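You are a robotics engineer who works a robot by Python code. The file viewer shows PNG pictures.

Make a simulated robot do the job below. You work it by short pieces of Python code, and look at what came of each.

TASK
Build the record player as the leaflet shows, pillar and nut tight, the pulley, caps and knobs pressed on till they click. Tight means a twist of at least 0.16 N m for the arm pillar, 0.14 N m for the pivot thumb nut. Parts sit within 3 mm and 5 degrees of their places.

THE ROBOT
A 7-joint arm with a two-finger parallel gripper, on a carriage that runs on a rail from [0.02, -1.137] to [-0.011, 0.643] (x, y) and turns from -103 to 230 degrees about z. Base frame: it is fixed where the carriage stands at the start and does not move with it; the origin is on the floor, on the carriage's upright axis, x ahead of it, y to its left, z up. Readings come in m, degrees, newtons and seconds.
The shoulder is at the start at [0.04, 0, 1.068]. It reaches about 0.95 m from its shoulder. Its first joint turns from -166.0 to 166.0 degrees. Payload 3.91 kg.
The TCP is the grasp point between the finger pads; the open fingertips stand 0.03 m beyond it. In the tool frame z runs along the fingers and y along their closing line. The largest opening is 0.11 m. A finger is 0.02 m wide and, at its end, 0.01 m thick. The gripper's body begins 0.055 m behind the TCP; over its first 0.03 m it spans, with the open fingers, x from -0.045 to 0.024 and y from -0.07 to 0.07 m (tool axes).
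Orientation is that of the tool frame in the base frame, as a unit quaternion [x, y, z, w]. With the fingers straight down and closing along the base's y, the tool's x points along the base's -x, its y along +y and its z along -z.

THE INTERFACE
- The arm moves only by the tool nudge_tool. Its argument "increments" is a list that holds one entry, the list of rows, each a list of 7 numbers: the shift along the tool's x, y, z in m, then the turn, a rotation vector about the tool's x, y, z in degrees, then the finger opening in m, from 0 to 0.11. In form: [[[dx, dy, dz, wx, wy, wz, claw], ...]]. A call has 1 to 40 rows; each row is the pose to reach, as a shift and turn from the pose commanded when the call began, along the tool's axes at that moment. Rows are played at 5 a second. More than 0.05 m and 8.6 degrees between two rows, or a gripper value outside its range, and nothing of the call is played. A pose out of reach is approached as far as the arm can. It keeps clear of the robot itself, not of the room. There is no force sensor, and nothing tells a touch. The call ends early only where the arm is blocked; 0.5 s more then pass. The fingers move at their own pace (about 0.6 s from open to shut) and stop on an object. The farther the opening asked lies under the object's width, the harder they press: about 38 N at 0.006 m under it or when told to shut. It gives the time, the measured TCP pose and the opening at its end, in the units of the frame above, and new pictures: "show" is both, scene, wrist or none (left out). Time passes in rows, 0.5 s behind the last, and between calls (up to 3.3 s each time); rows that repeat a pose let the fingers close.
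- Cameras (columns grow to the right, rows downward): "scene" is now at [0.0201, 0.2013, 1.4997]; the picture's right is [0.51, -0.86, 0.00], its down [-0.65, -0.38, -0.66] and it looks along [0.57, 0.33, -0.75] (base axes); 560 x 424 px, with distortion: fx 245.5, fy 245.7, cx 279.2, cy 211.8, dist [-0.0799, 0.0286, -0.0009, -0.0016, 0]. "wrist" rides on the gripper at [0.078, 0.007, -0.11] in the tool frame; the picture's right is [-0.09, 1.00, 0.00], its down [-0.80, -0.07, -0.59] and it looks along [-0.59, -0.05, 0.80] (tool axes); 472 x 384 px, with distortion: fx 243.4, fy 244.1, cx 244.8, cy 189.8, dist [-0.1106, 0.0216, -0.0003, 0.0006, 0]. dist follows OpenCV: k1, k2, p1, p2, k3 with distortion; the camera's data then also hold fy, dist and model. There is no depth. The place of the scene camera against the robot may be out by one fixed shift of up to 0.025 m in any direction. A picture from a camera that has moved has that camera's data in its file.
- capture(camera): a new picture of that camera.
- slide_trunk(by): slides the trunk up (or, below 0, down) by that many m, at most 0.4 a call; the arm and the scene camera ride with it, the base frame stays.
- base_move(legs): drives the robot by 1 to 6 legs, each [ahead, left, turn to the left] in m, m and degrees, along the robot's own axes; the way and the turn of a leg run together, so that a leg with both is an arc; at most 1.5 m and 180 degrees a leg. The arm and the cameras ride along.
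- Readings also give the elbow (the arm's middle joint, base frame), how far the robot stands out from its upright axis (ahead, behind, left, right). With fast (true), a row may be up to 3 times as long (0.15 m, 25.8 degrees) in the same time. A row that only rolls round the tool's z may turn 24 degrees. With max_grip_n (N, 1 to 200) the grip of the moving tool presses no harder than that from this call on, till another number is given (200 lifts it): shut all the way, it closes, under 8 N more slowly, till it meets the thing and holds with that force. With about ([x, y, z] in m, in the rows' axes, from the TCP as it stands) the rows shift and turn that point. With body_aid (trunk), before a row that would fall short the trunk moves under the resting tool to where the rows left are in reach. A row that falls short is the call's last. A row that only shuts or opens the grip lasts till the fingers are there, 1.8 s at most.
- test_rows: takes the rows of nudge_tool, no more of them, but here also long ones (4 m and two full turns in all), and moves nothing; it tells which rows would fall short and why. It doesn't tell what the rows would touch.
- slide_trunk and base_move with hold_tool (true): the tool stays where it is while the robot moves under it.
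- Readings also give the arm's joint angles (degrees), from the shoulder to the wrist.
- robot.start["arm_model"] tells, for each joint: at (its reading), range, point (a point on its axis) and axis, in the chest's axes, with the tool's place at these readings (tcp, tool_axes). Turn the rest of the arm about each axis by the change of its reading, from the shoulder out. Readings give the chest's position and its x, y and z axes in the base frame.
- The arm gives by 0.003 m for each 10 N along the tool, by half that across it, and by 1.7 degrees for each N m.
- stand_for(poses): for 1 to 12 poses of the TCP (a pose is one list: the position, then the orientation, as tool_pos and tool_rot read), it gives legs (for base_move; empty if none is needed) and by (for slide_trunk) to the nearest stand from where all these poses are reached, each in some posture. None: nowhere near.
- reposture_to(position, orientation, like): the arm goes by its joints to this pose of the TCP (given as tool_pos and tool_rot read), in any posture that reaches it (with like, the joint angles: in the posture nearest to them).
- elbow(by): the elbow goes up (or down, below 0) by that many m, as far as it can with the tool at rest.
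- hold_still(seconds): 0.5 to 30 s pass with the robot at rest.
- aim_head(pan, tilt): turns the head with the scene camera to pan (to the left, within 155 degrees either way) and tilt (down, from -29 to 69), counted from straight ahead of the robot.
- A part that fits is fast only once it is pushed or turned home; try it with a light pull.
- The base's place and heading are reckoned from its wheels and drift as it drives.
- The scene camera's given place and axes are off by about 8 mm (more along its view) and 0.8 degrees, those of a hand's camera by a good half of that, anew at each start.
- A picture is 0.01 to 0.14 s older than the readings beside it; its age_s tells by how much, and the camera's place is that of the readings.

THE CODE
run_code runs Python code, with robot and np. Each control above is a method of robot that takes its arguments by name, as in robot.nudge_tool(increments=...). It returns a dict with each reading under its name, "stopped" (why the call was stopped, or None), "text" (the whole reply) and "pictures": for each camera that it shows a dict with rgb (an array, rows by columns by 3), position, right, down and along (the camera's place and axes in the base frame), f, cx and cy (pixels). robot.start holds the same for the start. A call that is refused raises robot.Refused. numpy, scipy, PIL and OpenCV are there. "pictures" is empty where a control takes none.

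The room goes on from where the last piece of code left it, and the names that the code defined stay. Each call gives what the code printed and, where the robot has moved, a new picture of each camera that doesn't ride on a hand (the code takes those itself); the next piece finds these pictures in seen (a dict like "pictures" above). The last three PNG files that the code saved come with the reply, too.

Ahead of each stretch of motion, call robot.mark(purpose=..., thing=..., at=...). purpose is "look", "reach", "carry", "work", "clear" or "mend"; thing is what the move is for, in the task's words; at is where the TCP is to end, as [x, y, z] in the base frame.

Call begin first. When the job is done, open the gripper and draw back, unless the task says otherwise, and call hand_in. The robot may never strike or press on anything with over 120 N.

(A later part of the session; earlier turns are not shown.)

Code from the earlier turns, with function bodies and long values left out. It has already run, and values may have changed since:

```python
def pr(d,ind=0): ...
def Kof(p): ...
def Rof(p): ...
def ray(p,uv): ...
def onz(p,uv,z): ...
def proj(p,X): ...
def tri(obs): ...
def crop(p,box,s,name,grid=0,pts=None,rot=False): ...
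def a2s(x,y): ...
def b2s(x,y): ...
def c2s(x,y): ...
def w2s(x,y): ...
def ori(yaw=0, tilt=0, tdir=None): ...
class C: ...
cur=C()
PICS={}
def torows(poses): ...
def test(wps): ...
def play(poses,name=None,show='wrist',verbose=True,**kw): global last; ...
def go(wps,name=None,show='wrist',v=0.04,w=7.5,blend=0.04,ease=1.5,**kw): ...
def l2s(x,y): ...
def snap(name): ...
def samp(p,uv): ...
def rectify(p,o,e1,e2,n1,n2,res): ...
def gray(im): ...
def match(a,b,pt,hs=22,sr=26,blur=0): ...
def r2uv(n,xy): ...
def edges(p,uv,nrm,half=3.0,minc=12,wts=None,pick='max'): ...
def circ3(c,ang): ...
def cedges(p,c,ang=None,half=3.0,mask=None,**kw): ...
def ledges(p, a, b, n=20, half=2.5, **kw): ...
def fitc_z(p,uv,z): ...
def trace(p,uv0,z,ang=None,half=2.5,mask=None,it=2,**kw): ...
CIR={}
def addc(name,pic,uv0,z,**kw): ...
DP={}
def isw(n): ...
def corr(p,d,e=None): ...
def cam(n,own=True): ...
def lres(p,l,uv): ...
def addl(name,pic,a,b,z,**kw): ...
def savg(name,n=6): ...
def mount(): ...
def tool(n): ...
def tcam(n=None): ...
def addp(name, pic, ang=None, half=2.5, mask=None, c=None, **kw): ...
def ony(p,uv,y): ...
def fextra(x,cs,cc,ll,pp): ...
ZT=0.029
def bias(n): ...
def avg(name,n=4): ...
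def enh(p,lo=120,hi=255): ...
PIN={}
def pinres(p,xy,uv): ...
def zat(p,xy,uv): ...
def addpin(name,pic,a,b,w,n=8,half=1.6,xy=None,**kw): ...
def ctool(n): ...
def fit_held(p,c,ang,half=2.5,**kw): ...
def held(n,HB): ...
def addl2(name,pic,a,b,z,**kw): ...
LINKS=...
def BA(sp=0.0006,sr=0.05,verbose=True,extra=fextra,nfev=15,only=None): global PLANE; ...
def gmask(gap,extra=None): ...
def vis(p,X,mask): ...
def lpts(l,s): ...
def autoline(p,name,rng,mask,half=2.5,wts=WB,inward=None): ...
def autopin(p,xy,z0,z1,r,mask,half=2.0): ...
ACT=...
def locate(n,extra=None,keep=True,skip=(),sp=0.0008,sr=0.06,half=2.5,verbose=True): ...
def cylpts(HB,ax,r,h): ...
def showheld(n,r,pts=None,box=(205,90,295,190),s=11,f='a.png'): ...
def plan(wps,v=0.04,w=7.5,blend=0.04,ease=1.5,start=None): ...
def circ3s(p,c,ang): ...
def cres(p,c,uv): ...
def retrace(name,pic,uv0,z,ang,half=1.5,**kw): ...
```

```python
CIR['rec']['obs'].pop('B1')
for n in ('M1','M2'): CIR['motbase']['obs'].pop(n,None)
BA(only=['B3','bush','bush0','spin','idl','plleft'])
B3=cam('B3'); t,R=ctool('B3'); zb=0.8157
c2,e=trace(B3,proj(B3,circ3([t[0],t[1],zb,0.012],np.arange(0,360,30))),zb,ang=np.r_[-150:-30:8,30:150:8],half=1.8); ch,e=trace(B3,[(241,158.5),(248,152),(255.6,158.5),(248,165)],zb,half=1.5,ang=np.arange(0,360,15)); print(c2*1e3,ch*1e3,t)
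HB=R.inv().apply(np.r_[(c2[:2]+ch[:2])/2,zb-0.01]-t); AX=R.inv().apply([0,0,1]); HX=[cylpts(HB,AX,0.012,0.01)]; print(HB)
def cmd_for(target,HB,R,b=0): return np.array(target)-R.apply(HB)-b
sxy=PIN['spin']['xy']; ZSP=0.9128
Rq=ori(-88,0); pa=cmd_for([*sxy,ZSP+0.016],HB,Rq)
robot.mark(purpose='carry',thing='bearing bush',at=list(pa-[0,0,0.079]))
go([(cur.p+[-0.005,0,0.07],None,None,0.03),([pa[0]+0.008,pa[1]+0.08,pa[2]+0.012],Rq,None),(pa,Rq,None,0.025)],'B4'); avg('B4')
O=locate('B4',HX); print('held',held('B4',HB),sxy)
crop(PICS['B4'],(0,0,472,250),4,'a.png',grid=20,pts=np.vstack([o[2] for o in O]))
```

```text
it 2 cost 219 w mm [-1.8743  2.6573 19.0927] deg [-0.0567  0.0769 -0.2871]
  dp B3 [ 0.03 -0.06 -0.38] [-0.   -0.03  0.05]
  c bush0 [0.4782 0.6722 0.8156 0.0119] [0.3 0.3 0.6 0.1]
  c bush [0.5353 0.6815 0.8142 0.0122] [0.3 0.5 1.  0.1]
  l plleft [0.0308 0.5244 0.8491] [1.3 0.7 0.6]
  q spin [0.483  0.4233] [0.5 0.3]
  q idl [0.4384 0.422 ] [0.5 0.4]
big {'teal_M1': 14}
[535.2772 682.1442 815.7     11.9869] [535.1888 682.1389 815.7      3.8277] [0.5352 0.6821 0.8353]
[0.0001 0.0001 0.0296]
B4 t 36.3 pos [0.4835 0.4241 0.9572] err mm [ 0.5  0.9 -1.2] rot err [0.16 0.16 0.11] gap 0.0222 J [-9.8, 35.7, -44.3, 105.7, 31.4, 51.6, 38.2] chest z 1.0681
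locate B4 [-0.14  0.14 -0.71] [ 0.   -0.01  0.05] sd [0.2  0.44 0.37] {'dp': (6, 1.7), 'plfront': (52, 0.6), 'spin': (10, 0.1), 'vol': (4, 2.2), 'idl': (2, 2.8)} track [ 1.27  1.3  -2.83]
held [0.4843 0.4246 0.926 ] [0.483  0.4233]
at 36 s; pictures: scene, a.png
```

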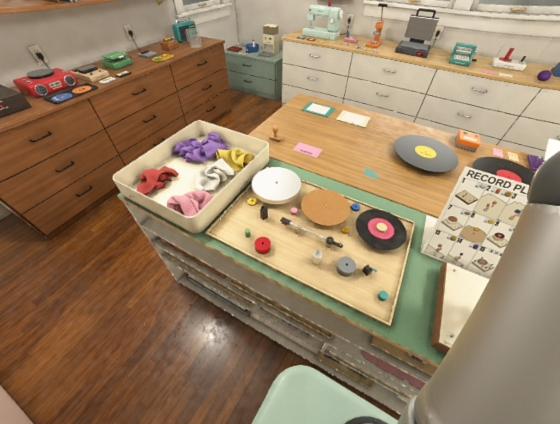

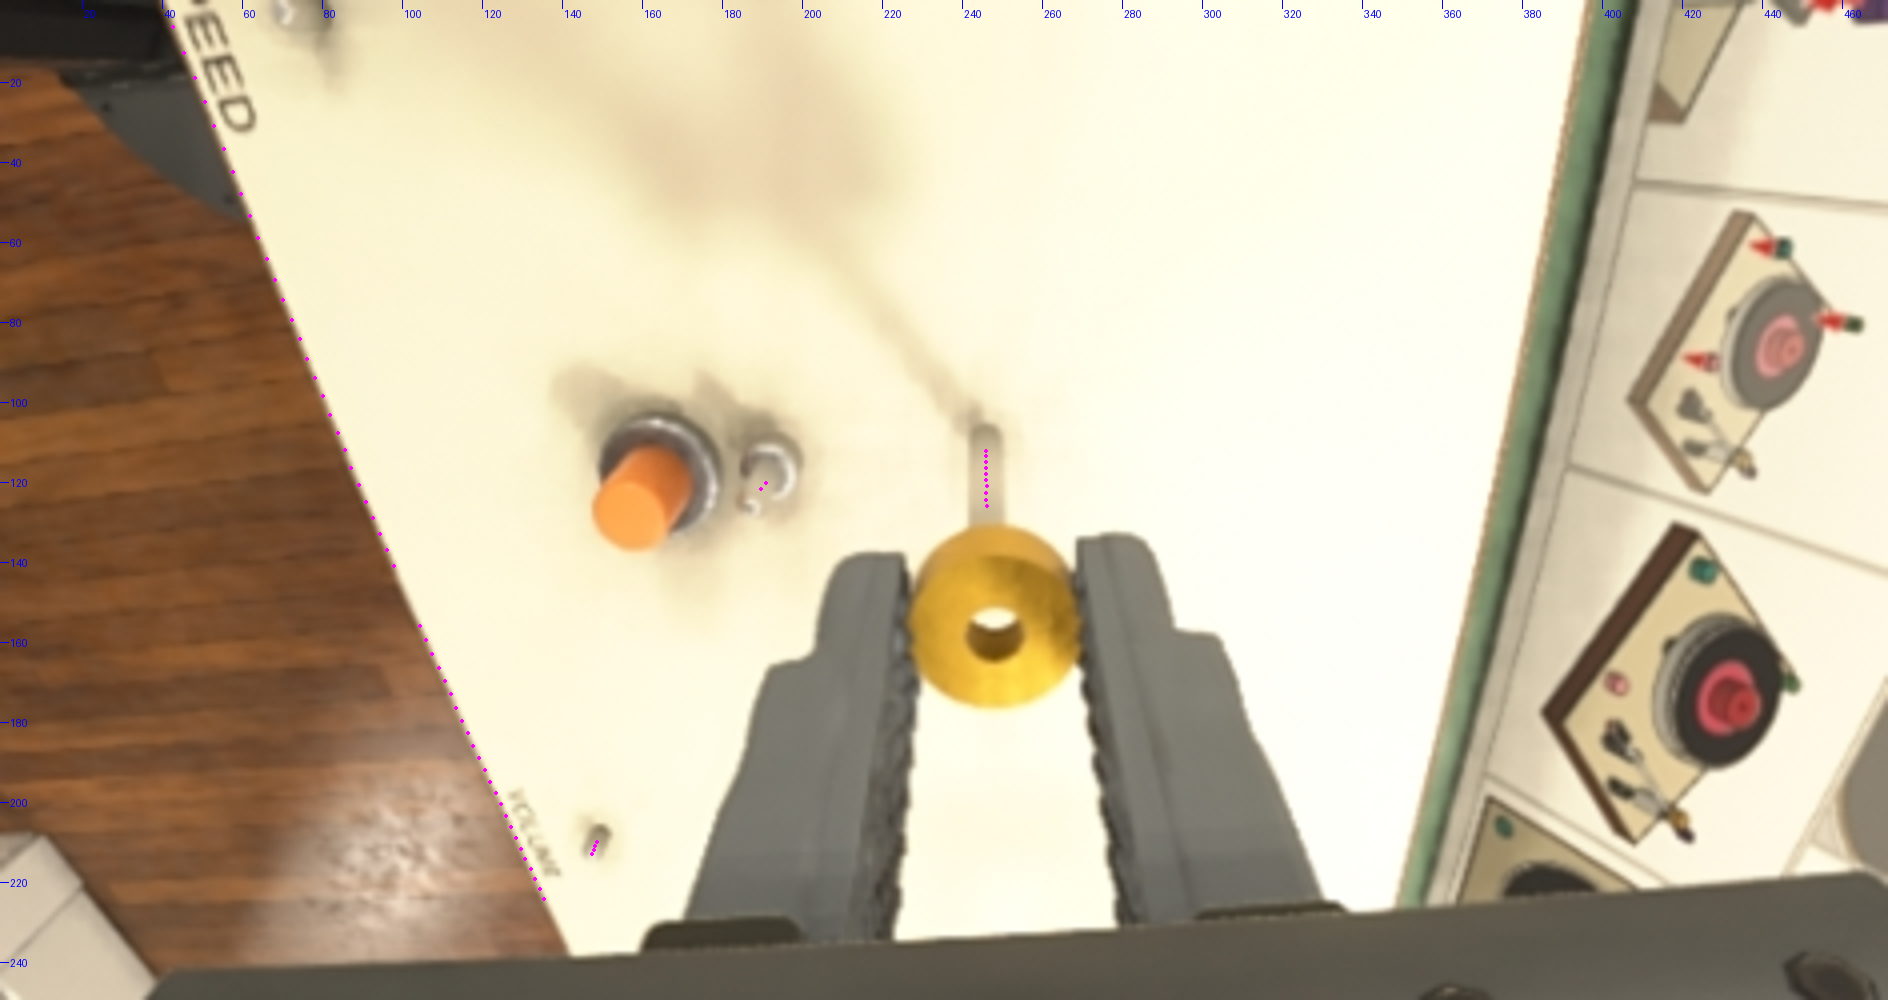

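```python
addl('plback','B4',(395.5,3),(349,224),0.8492,half=1.5,n=30)
addl('plback','M1',(90,209.2),(180,201.5),0.8492,half=1.5); addl('plback','W1',(12,199),(82,192.5),0.8492); addl('plback','L2',(50,82.5),(455,37),0.8492,half=2)
LINKS.append(('plb',[('l','plback'),('l','plleft')],lambda V:np.array([(V[('l','plback')][2]-V[('l','plleft')][2])/1e-4,np.cos(V[('l','plback')][0]-V[('l','plleft')][0])/3e-4])))
addp('pulon','B4',ang=np.arange(150,400,12),c=[*PIN['mot']['xy'],0.8785,0.007],half=2.5); CIR['pulon']['use']=True; CIR['pulon']['r']=0.007
LINKS.append(('pulon',[('c','pulon'),('q','mot'),('l','plleft')],lambda V:np.r_[(V[('c','pulon')][:2]-V[('q','mot')])/3e-4,(V[('c','pulon')][2]-V[('l','plleft')][2]-0.029)/5e-4]))
crop(PICS['B4'],(230,95,265,140),20,'a.png',grid=5)
crop(PICS['B4'],(120,190,160,225),20,'b.png',grid=5)
BA(only=['B4','spin','idl','mot','pulon','plback','plfront','plleft'])
print('held',held('B4',HB),PIN['spin']['xy'])
B4=cam('B4'); print('spindle foot',onz(B4,(245.7,105.3),0.8492))
```

```text
plback B4 [ 1.6012 -0.6064  0.8492] 30 0.08
plback M1 [ 1.6038 -0.6083  0.8492] 20 0.13
plback W1 [-1.5401  0.6079  0.8492] 20 0.08
plback L2 [-1.5397  0.6073  0.8492] 19 0.25
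pulon B4 [0.4151 0.422  0.8785 0.0072] d mm [0.9 0.7 0.  0.2] 18 0.09
it 2 cost 238 w mm [-2.0345  2.7355 19.0817] deg [-0.0242  0.1201 -0.2477]
  dp B4 [-0.06  0.1  -0.05] [ 0.   -0.03  0.03]
  c pulon [0.4146 0.4215 0.8777 0.0072] [0.4 0.4 0.7 0.1]
  l plfront [ 1.6018 -0.3551  0.8491] [1.2 0.7 0.6]
  l plleft [0.031  0.5244 0.8491] [1.2 0.7 0.5]
  l plback [ 1.6018 -0.6073  0.8491] [1.2 0.7 0.6]
  q spin [0.4832 0.4232] [0.4 0.3]
  q idl [0.4386 0.4218] [0.4 0.3]
  q mot [0.4144 0.4213] [0.4 0.3]
big {'teal_M1': 13}
held [0.4844 0.4246 0.9266] [0.4832 0.4232]
spindle foot [0.4831 0.4267 0.8492]
at 36 s; pictures: a.png, b.png
```

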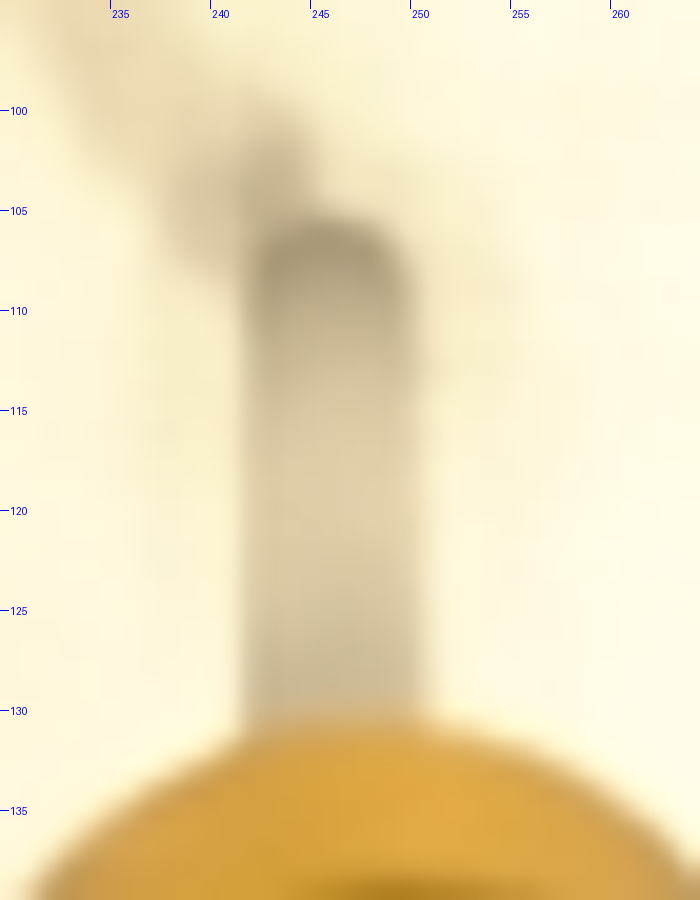

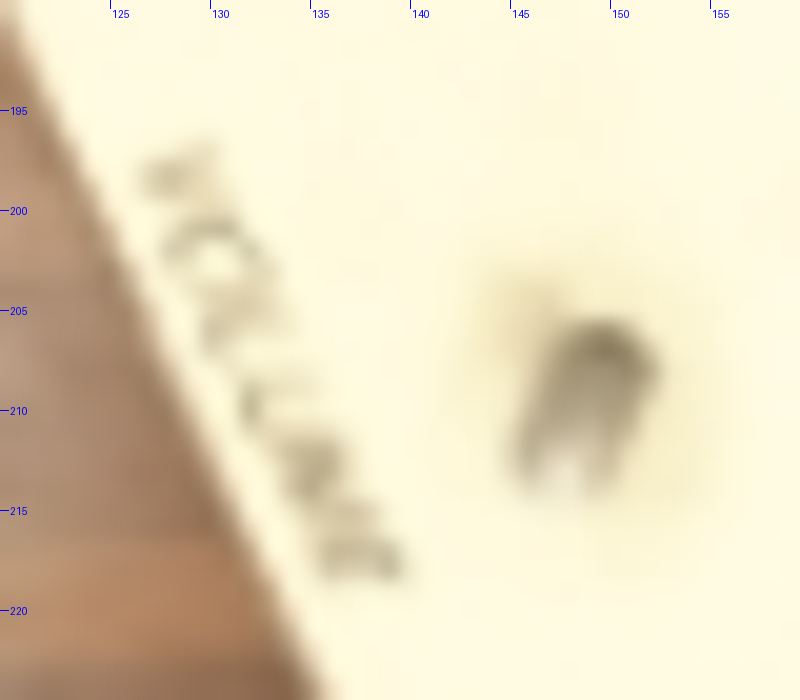

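```python
ACT['lines']['plback']=((0.21,0.52),(-1,0,0)); ACT['circ']['pulon']=np.arange(0,360,12)
sxy=PIN['spin']['xy']; h=held('B4',HB); d=np.r_[sxy+[0,0.0001],ZSP-0.005]-h
go([(cur.p+[d[0],d[1],-0.006],None,None,0.005),(cur.p+d,None,None,0.004)],'B5',blend=0.002); avg('B5')
O=locate('B5',HX); print('held',held('B5',HB),sxy)
showheld('B5',0.012)
```

```text
B5 t 37.7 pos [0.4817 0.4222 0.9398] err mm [-0.1  0.3  0.2] rot err [0.08 0.08 0.11] gap 0.0222 J [-8.7, 37.0, -43.0, 106.5, 32.7, 49.6, 37.0] chest z 1.0681
locate B5 [ 0.12 -0.09 -0.33] [ 0.   -0.04  0.01] sd [0.14 0.14 0.13] {'dp': (6, 0.7), 'plfront': (49, 0.8), 'plback': (45, 0.5), 'spin': (6, 0.3), 'vol': (4, 0.0), 'idl': (3, 7.2), 'pulon': (26, 1.8)} track [ 1.06  1.41 -0.6 ]
held [0.4829 0.4234 0.9094] [0.4832 0.4232]
at 38 s; pictures: scene, a.png
```

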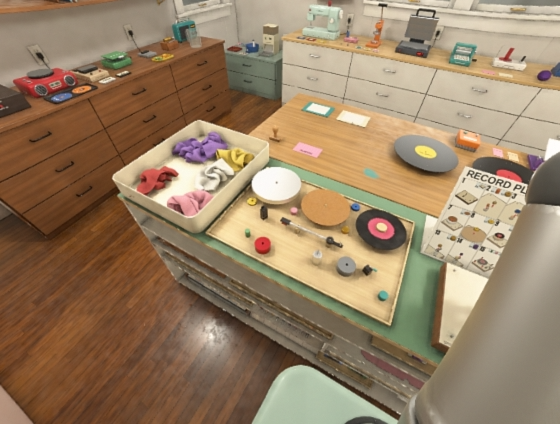

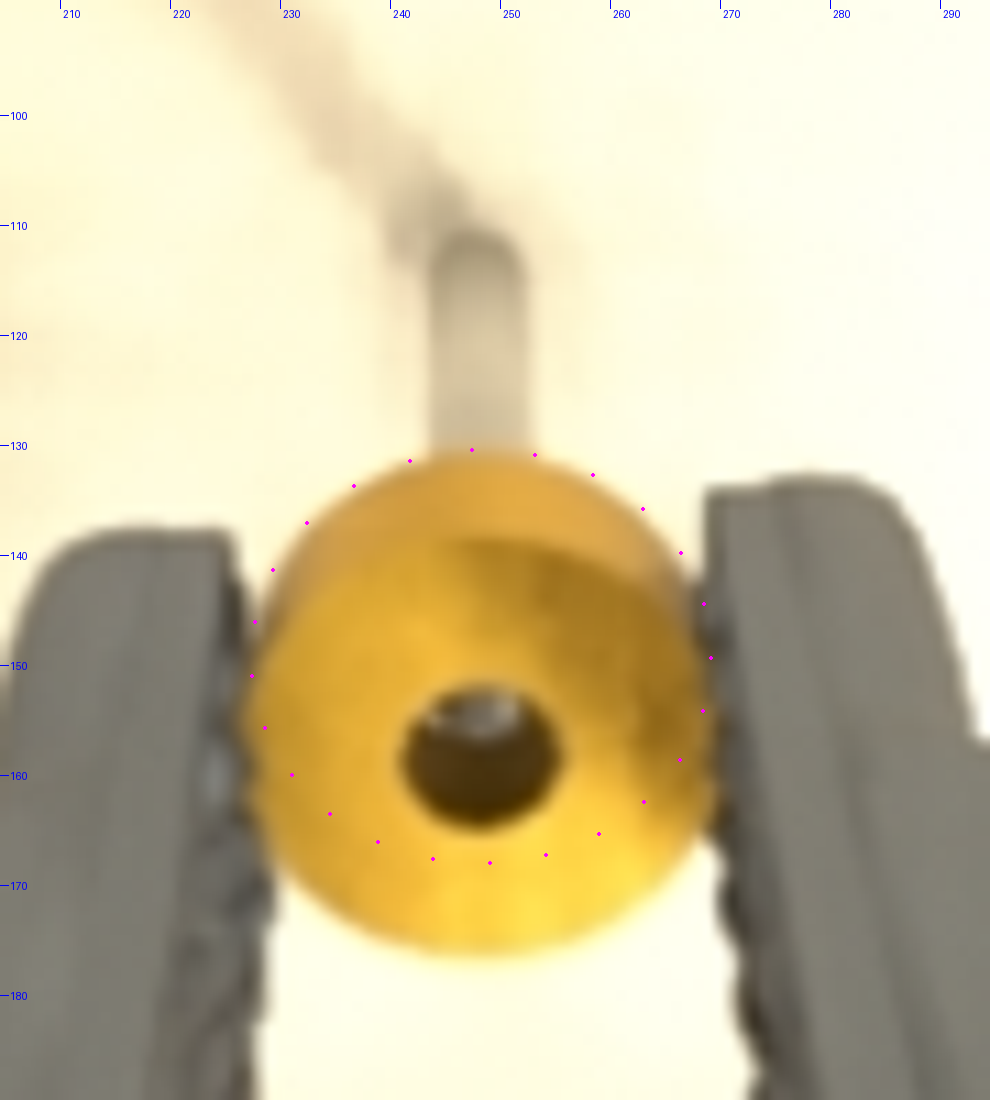

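```python
h=held('B5',HB); d=np.r_[(sxy-h[:2])*0.7,0.8492-h[2]]
go([(cur.p+d*[1,1,0.15],None,None,0.005),(cur.p+d*[1,1,0.85],None,None,0.014),(cur.p+d,None,None,0.006)],'B6',blend=0); avg('B6')
ACT['pins']['spin']=(0.862,0.906)
O=locate('B6',HX,skip=('spin',)); print('held',held('B6',HB),sxy)
showheld('B6',0.012,box=(110,90,330,220),s=7)
```

```text
B6 t 39.6 pos [0.4828 0.4226 0.8803] err mm [0.9 0.9 0.9] rot err [0.08 0.08 0.11] gap 0.0222 J [-5.8, 42.9, -39.1, 107.6, 38.6, 43.6, 32.6] chest z 1.0677
locate B6 [0.35 0.65 0.29] [ 0.01 -0.03 -0.  ] sd [0.1  0.13 0.07] {'dp': (6, 1.4), 'plfront': (23, 0.4), 'plback': (25, 0.5), 'idl': (3, 0.6), 'pulon': (26, 4.2)} track [0.6  0.9  0.09]
held [0.4826 0.4227 0.8499] [0.4832 0.4232]
at 40 s; pictures: scene, a.png
```

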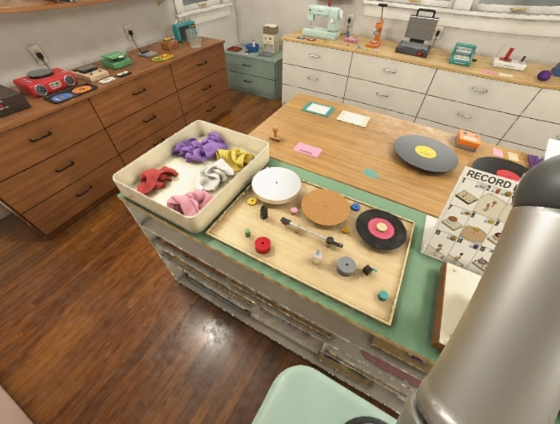

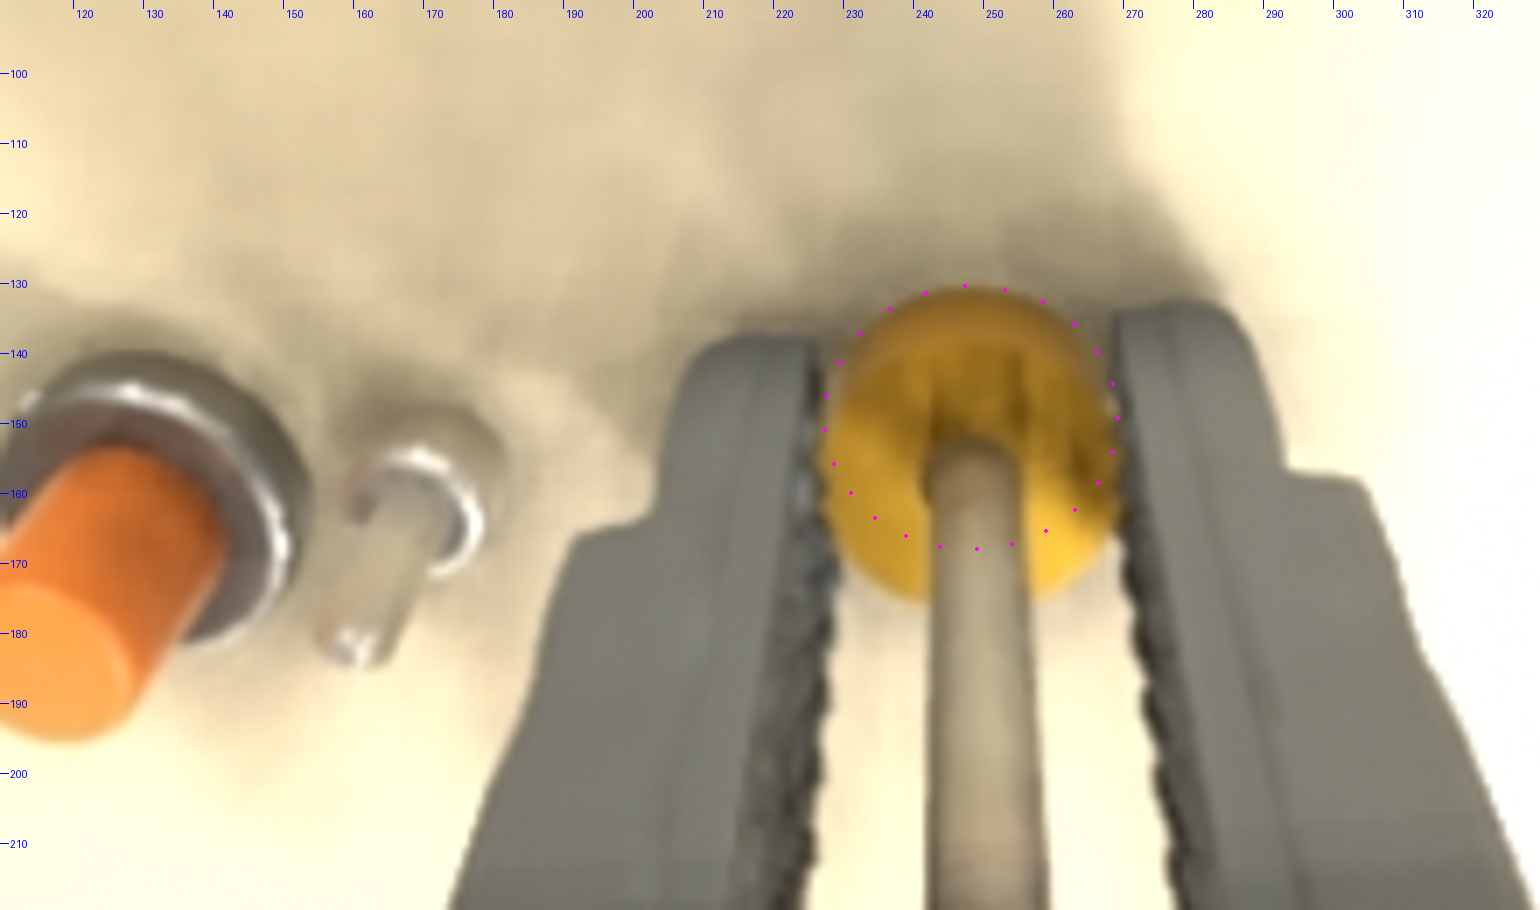

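```python
robot.mark(purpose='clear',thing='bearing bush',at=list(cur.p+[0,0,0.08]))
play([(cur.p,cur.R,0.038)],show='none',verbose=False)
ci=CIR['blue']['c']; Ri=ori(-30,0); pg=np.array([ci[0],ci[1],0.807+ZT])
robot.mark(purpose='reach',thing='idler wheel',at=list(pg))
wp=[(cur.p+[0,0,0.10],None,None,0.03),([0.55,0.64,0.985],ori(-60,0),0.044),(pg+[0,0,0.09],Ri,None),(pg+[0,0,0.035],Ri,None,0.02)]
test([(pg,Ri,0.04)])
go(wp,'I1',blend=0.03); avg('I1')
ACTP=ACT
ACTT={'lines':{},'pins':{},'circ':{'mat':np.arange(0,360,2),'rec':np.arange(0,360,2),'blue':np.arange(0,360,10)}}
ACT=ACTT; O=locate('I1',half=3.5)
I1=cam('I1'); crop(I1,(0,0,472,250),4,'a.png',grid=20,pts=np.vstack([o[2] for o in O]))
```

```text
every row is in reach
I1 t 44.5 pos [0.7033 0.8698 0.8682] err mm [ 0.3  2.5 -2.8] rot err [-0.11  0.03 -0.27] gap 0.0447 J [-28.9, 70.2, -25.3, 43.2, 25.1, 70.5, 40.8] chest z 1.0659
locate I1 [0.25 0.33 0.55] [0.09 0.04 0.27] sd [0.14 0.09 0.24] {'dp': (6, 23.5), 'mat': (35, 3.8), 'rec': (30, 27.9), 'blue': (33, 6.0)} track [-0.98  1.9  -1.14]
at 44 s; pictures: scene, a.png
```

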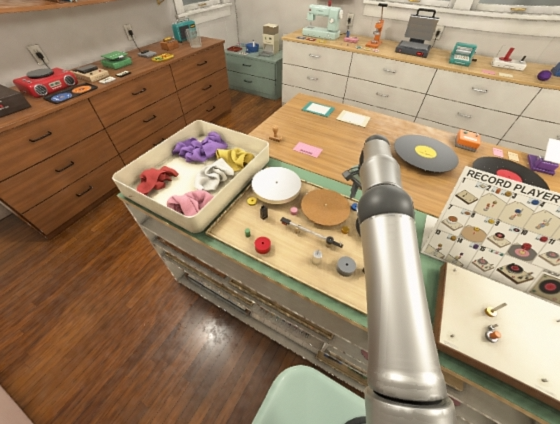

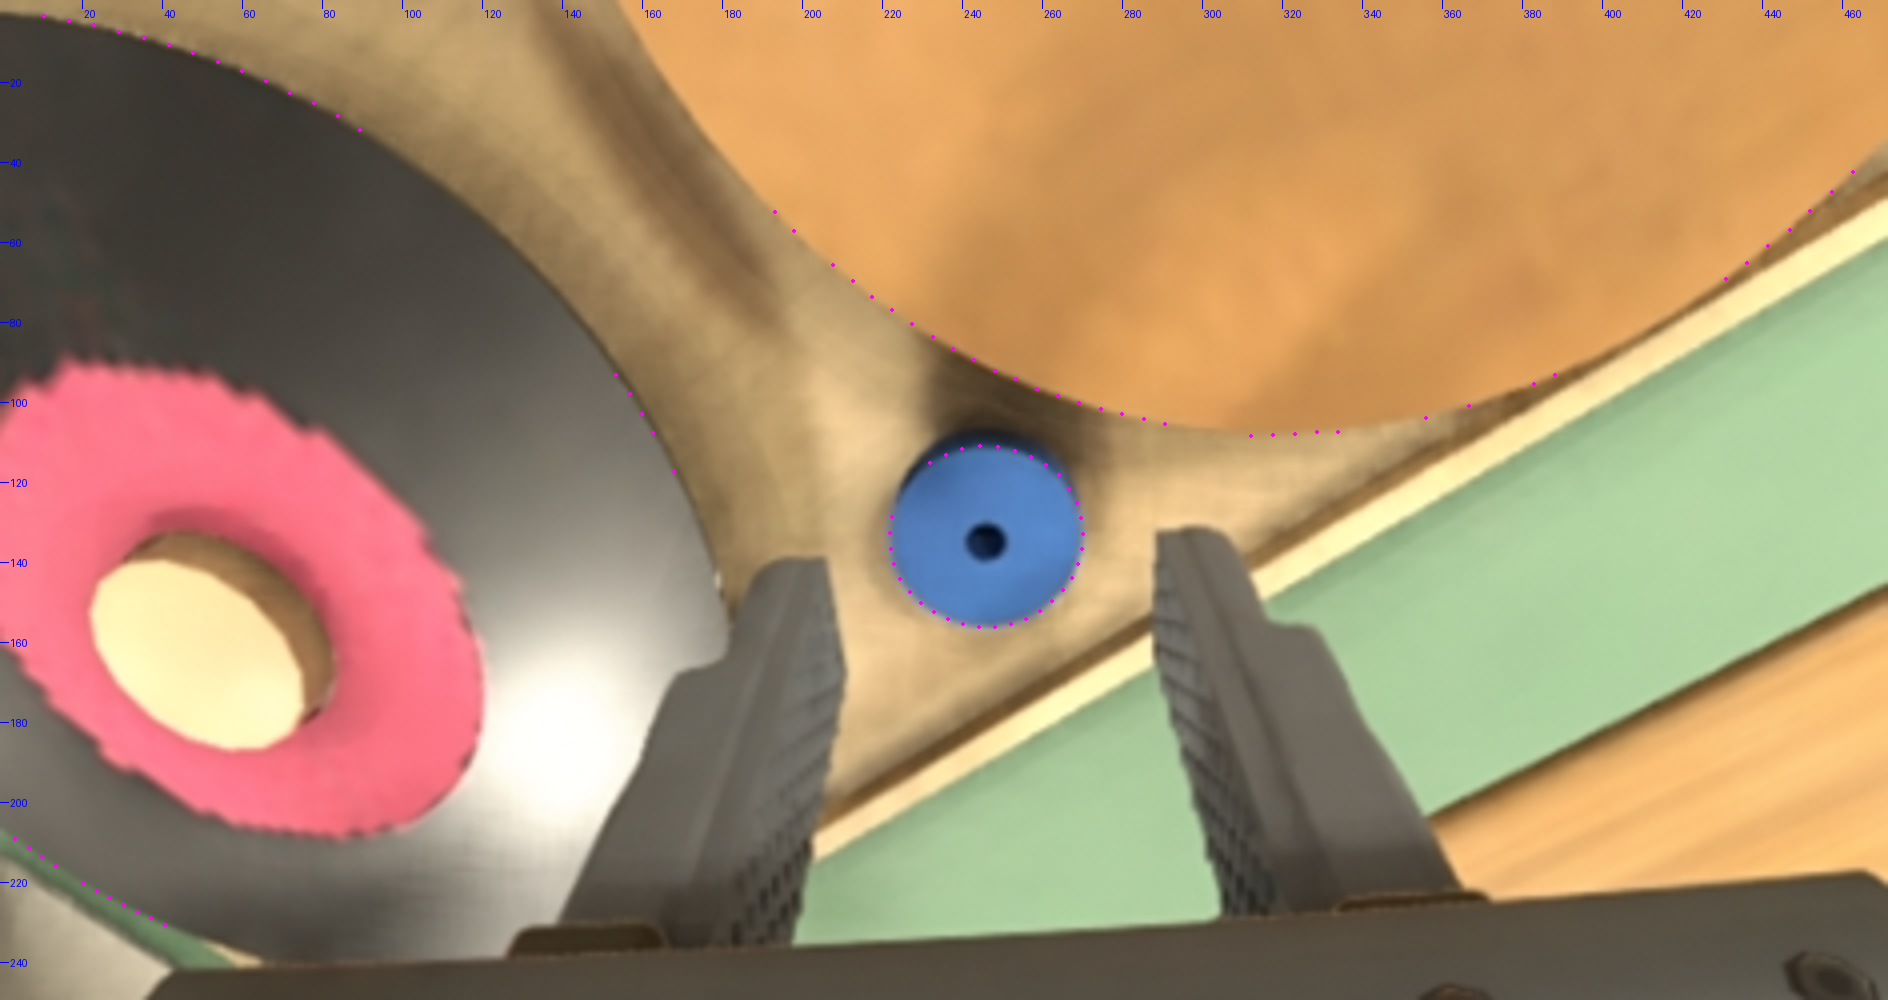

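```python
CIR['rec']['obs'].pop('I1',None); ACTT['circ'].pop('rec'); DP['I1']=np.zeros(6); O=locate('I1',half=3.5)
t,R=ctool('I1'); ci=CIR['blue']['c']; d=np.array([ci[0],ci[1],0.807+ZT])-t; print(d)
ps=plan([(cur.p+d,None,None,0.012)]); play(ps,'I2'); avg('I2'); O=locate('I2',half=3)
print('tool',ctool('I2')[0],ci)
play([(cur.p,cur.R,0.022)],'I3'); avg('I3'); O=locate('I3',half=3,skip=('blue',))
I3=cam('I3'); t,R=ctool('I3'); zb=ci[2]
c2,e=trace(I3,proj(I3,circ3([t[0],t[1],zb,0.016],np.arange(0,360,30))),zb,ang=np.r_[-90:30:8,90:210:8],half=2.5); ch,e2_=trace(I3,proj(I3,circ3([c2[0],c2[1],zb,0.0034],np.arange(0,360,30))),zb,half=1.5,ang=np.arange(0,360,15)); print(c2*1e3,ch*1e3,t)
crop(I3,(200,110,300,200),10,'a.png',grid=10,pts=np.vstack([e,e2_]))
```

```text
locate I1 [ 0.53  0.25 -0.35] [0.01 0.01 0.06] sd [0.16 0.11 0.39] {'dp': (6, 1.6), 'mat': (48, 5.4), 'blue': (34, 2.2)} track [-0.67  1.87 -2.05]
[ 0.0007 -0.0019 -0.0329]
I2 t 45.9 pos [0.7029 0.8667 0.8379] err mm [-0.8  1.3 -0.2] rot err [ 0.    0.   -0.27] gap 0.0447 J [-28.5, 72.6, -24.6, 43.2, 25.3, 67.9, 40.5] chest z 1.0659
locate I2 [ 0.48  0.88 -0.93] [0.04 0.02 0.02] sd [0.14 0.09 0.3 ] {'dp': (6, 3.5), 'mat': (47, 4.2), 'blue': (36, 3.9)} track [-0.88  1.49 -0.6 ]
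tool [0.7028 0.8669 0.8375] [0.703  0.8673 0.8141 0.0161]
I3 t 46.4 pos [0.703  0.8667 0.8378] err mm [-0.7  1.3 -0.3] rot err [-0.22  0.06  0.09] gap 0.0288 J [-28.5, 72.6, -24.5, 43.2, 25.3, 67.9, 40.2] chest z 1.0659
locate I3 [ 0.08 -0.09 -0.24] [-0. -0. -0.] sd [0.22 0.13 0.39] {'dp': (6, 0.1), 'mat': (46, 4.2)} track [-0.74  1.46 -0.63]
[703.1886 866.641  814.1086  16.0769] [703.31   866.5947 814.1086   3.2907] [0.703  0.8669 0.8374]
at 46 s; pictures: scene, a.png
```

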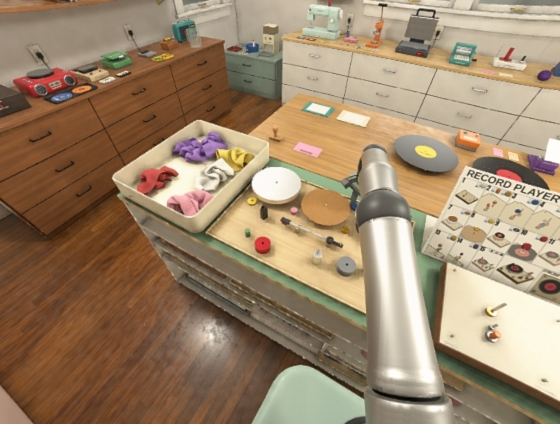

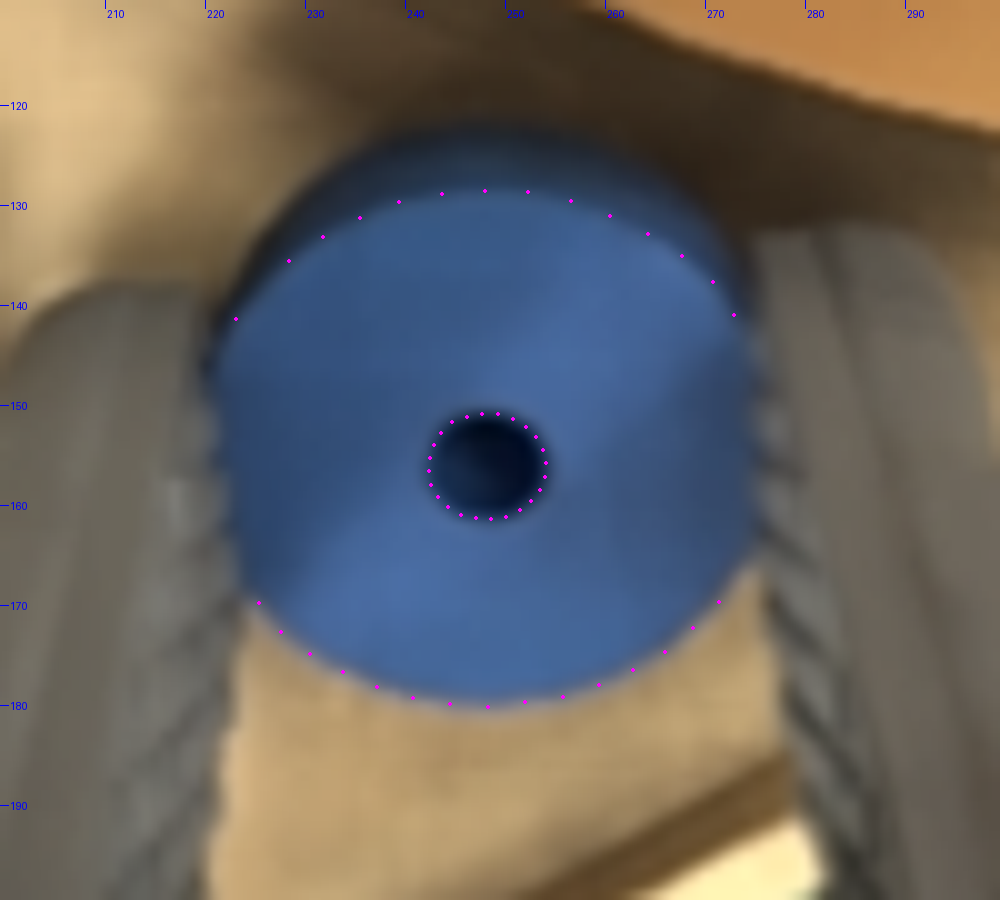

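```python
HB=R.inv().apply(np.r_[(c2[:2]+ch[:2])/2,zb-0.009]-t); AX=R.inv().apply([0,0,1]); HX=[cylpts(HB,AX,0.016,0.009)]; print(HB,AX)
ACT=ACTP; ACT['pins']['spin']=(0.864,0.906)
ixy=PIN['idl']['xy']; ZID=0.8792
Rq=ori(0,0); pa=cmd_for([*ixy,ZID+0.008],HB,Rq)
robot.mark(purpose='carry',thing='idler wheel',at=list(pa-[0,0,0.028]))
go([(cur.p+[-0.003,0,0.085],None,None,0.03),([0.47,0.58,0.955],ori(-8,0),None),(pa+[0,0.012,0.022],Rq,None),(pa,Rq,None,0.012)],'I4',blend=0.035); avg('I4')
O=locate('I4',HX); print('held',held('I4',HB),ixy)
crop(PICS['I4'],(0,0,472,250),4,'a.png',grid=20,pts=np.vstack([o[2] for o in O]))
```

```text
[-0.0004 -0.0001  0.0323] [ 0.0005 -0.001  -1.    ]
I4 t 50.5 pos [0.4374 0.4229 0.9193] err mm [-0.8  1.1 -0.2] rot err [0.   0.11 0.  ] gap 0.0287 J [5.5, 29.7, -25.3, 115.2, 19.4, 39.3, -43.4] chest z 1.068
locate I4 [0.16 0.93 1.16] [-0.09  0.   -0.16] sd [0.1  0.11 0.13] {'dp': (6, 12.5), 'plright': (17, 0.3), 'plleft': (41, 2.2), 'spin': (8, 0.2), 'vol': (4, 4.0), 'pulon': (21, 11.8)} track [-0.5   0.38 -0.32]
held [0.4379 0.4221 0.8869] [0.4386 0.4218]
at 51 s; pictures: scene, a.png
```

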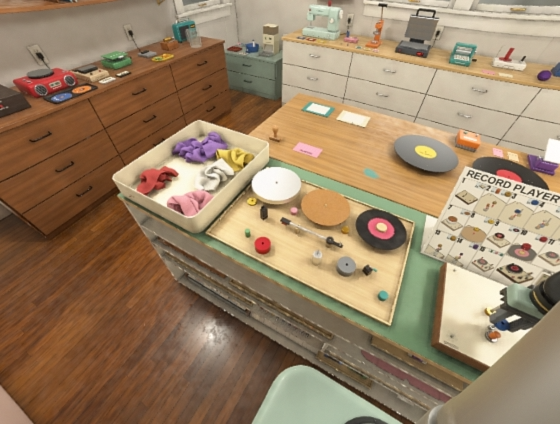

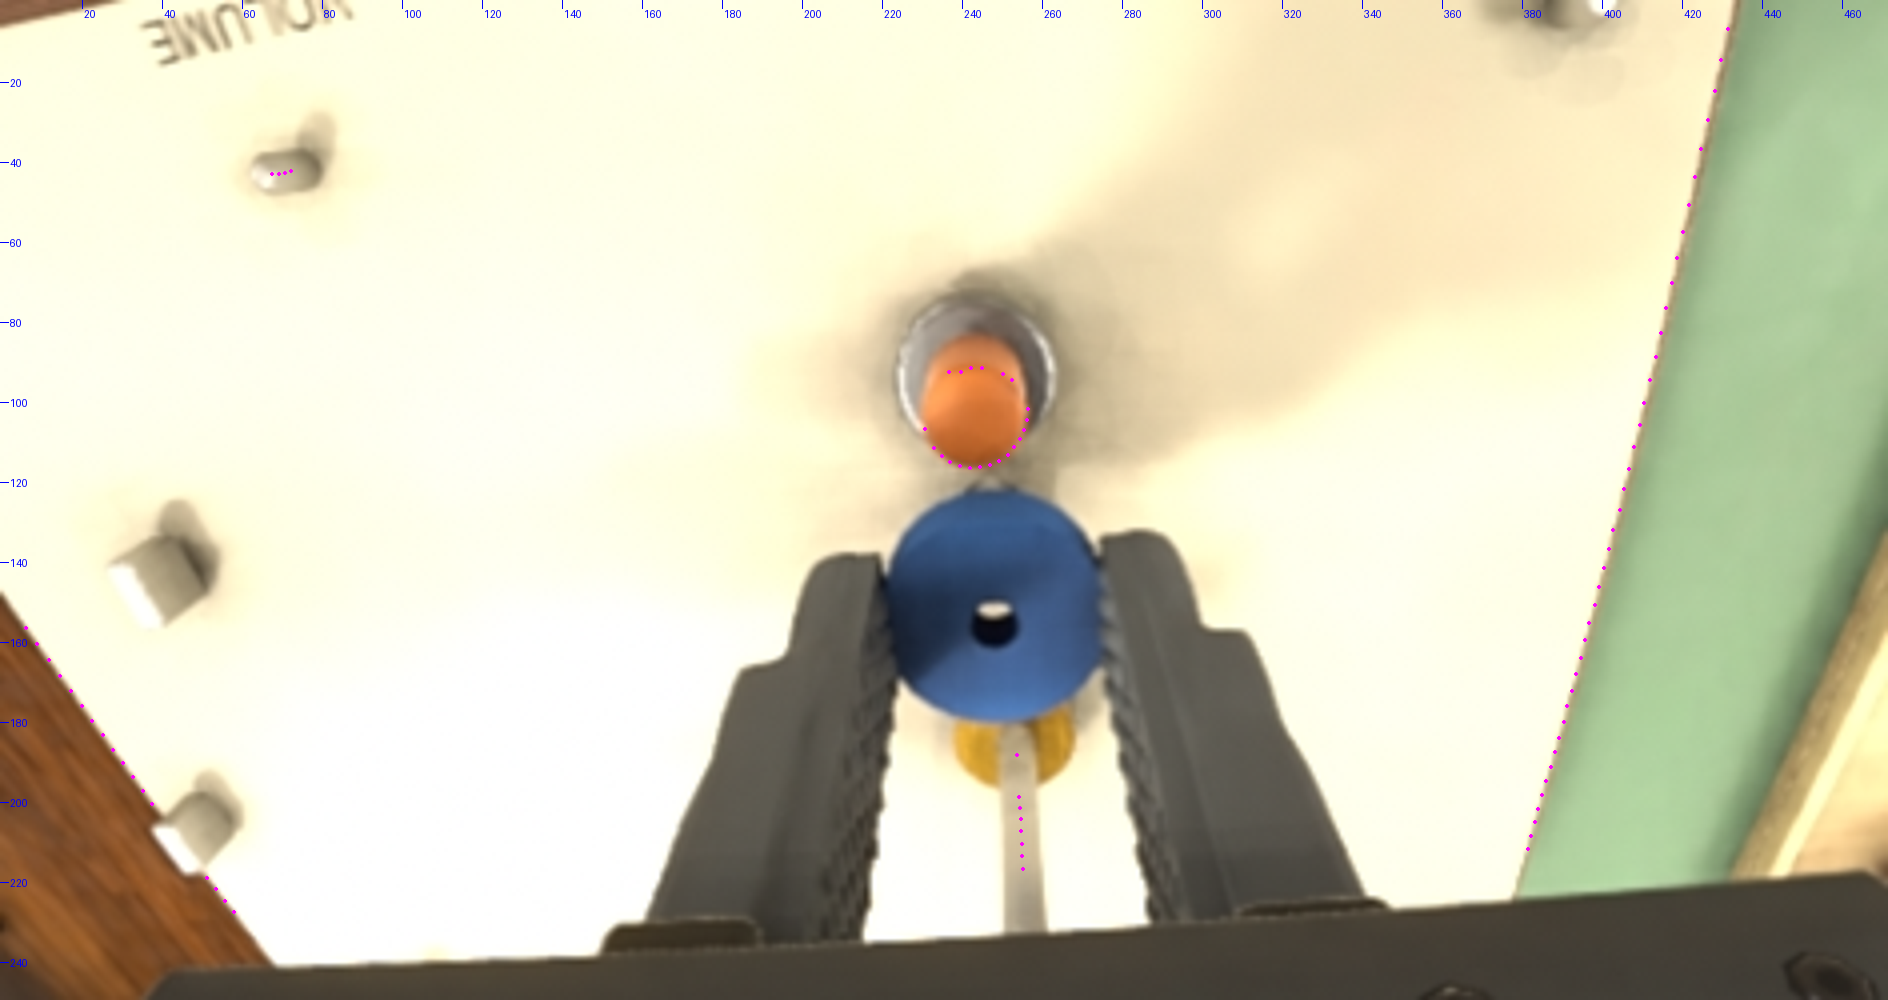

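```python
addp('pulon','I4',ang=np.arange(-90,91,10),half=2)
BA(only=['I4','B6','spin','idl','mot','pulon','plleft','vol','blue','mat'])
I3=cam('I3'); t,R=ctool('I3'); zb=CIR['blue']['c'][2]
c2=fitc_z(I3,e,zb); ch=fitc_z(I3,e2_,zb); print(c2*1e3,ch*1e3)
HB=R.inv().apply(np.r_[(c2[:2]+ch[:2])/2,zb-0.009]-t); print(HB)
ixy=PIN['idl']['xy']; h=held('I4',HB); print('held',h,ixy)
```

```text
pulon I4 [0.4142 0.4213 0.8777 0.0074] d mm [-0.4 -0.2  0.   0.3] 17 0.13
it 2 cost 314 w mm [-2.0283  2.7549 18.8887] deg [-0.0215  0.1201 -0.2117]
  dp B6 [0.32 0.43 0.13] [ 0.    0.01 -0.01]
  dp I4 [-0.19  0.73  0.97] [-0.04  0.   -0.04]
  c mat [0.6319 0.964  0.8304 0.09  ] [0.3 0.3 0.6 0.2]
  c blue [0.7025 0.8671 0.815  0.016 ] [0.3 0.3 0.6 0.1]
  c pulon [0.4142 0.421  0.8771 0.0072] [0.3 0.3 0.5 0. ]
  l plleft [0.0305 0.5246 0.8491] [1.  0.6 0.5]
  q spin [0.4831 0.4231] [0.3 0.3]
  q idl [0.4386 0.4217] [0.3 0.3]
  q mot [0.4142 0.4212] [0.4 0.3]
  q vol [0.3712 0.3195] [0.3 0.4]
big {'teal_M1': 13}
[702.6843 866.7064 815.039   15.9848] [702.7799 866.6316 815.039    3.276 ]
[ 0.     -0.      0.0316]
held [0.4372 0.422  0.8875] [0.4386 0.4217]
at 51 s; pictures: none, as the robot has not moved
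```

```python
d=np.r_[ixy-[0.0001,0],ZID-0.004]-h
go([(cur.p+[d[0],d[1],-0.004],None,None,0.004),(cur.p+d,None,None,0.003)],'I5',blend=0.001); avg('I5')
ACT['circ']['pulon']=np.arange(-90,91,10)
O=locate('I5',HX); print('held',held('I5',HB),ixy)
showheld('I5',0.016,box=(195,85,305,195),s=10)
```

```text
I5 t 52.0 pos [0.4389 0.4215 0.9067] err mm [-0.6 -0.  -0.6] rot err [-0.11  0.23 -0.23] gap 0.0287 J [6.1, 31.3, -24.5, 114.9, 20.2, 38.1, -43.8] chest z 1.068
locate I5 [-0.3  -1.04  2.01] [ 0.01  0.01 -0.02] sd [0.09 0.07 0.11] {'dp': (6, 8.3), 'plright': (13, 0.4), 'plleft': (38, 0.5), 'spin': (6, 0.1), 'vol': (4, 0.4), 'pulon': (13, 3.1)} track [-0.24  0.29 -0.12]
held [0.4391 0.4218 0.8756] [0.4386 0.4217]
at 52 s; pictures: scene, a.png
```

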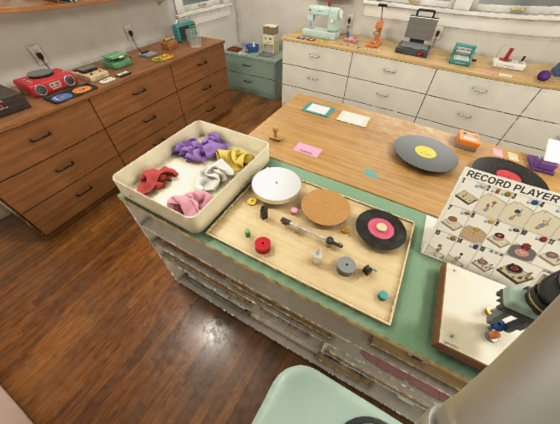

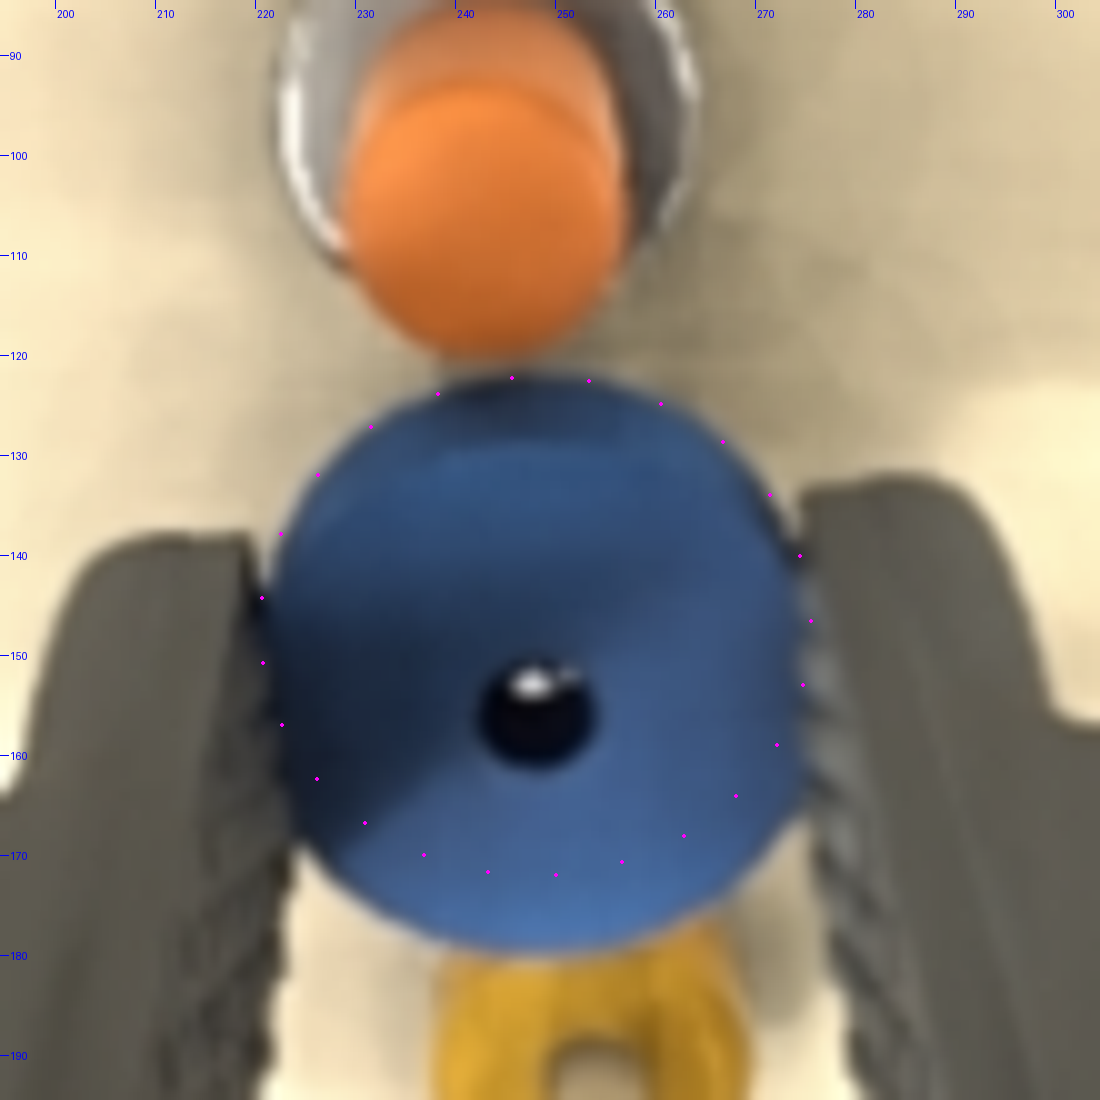

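```python
h=held('I5',HB); d=np.r_[(ixy-h[:2])*0.8,0.8588-h[2]]
go([(cur.p+d,None,None,0.005)],'I6',blend=0); avg('I6')
O=locate('I6',HX); print('held',held('I6',HB),ixy)
showheld('I6',0.016,box=(195,85,305,195),s=10)
```

```text
I6 t 53.1 pos [0.4398 0.4218 0.8917] err mm [0.7 0.4 1.2] rot err [ 0.    0.11 -0.11] gap 0.0287 J [7.2, 32.9, -23.3, 115.3, 21.3, 35.9, -44.8] chest z 1.0682
locate I6 [-0.72 -0.9   0.58] [-0.02  0.01 -0.02] sd [0.16 0.15 0.12] {'dp': (6, 2.8), 'plright': (6, 0.5), 'plleft': (33, 0.8), 'spin': (2, 0.0), 'vol': (4, 0.3)} track [-0.12  0.47  1.4 ]
held [0.4389 0.4219 0.8603] [0.4386 0.4217]
at 53 s; pictures: scene, a.png
```

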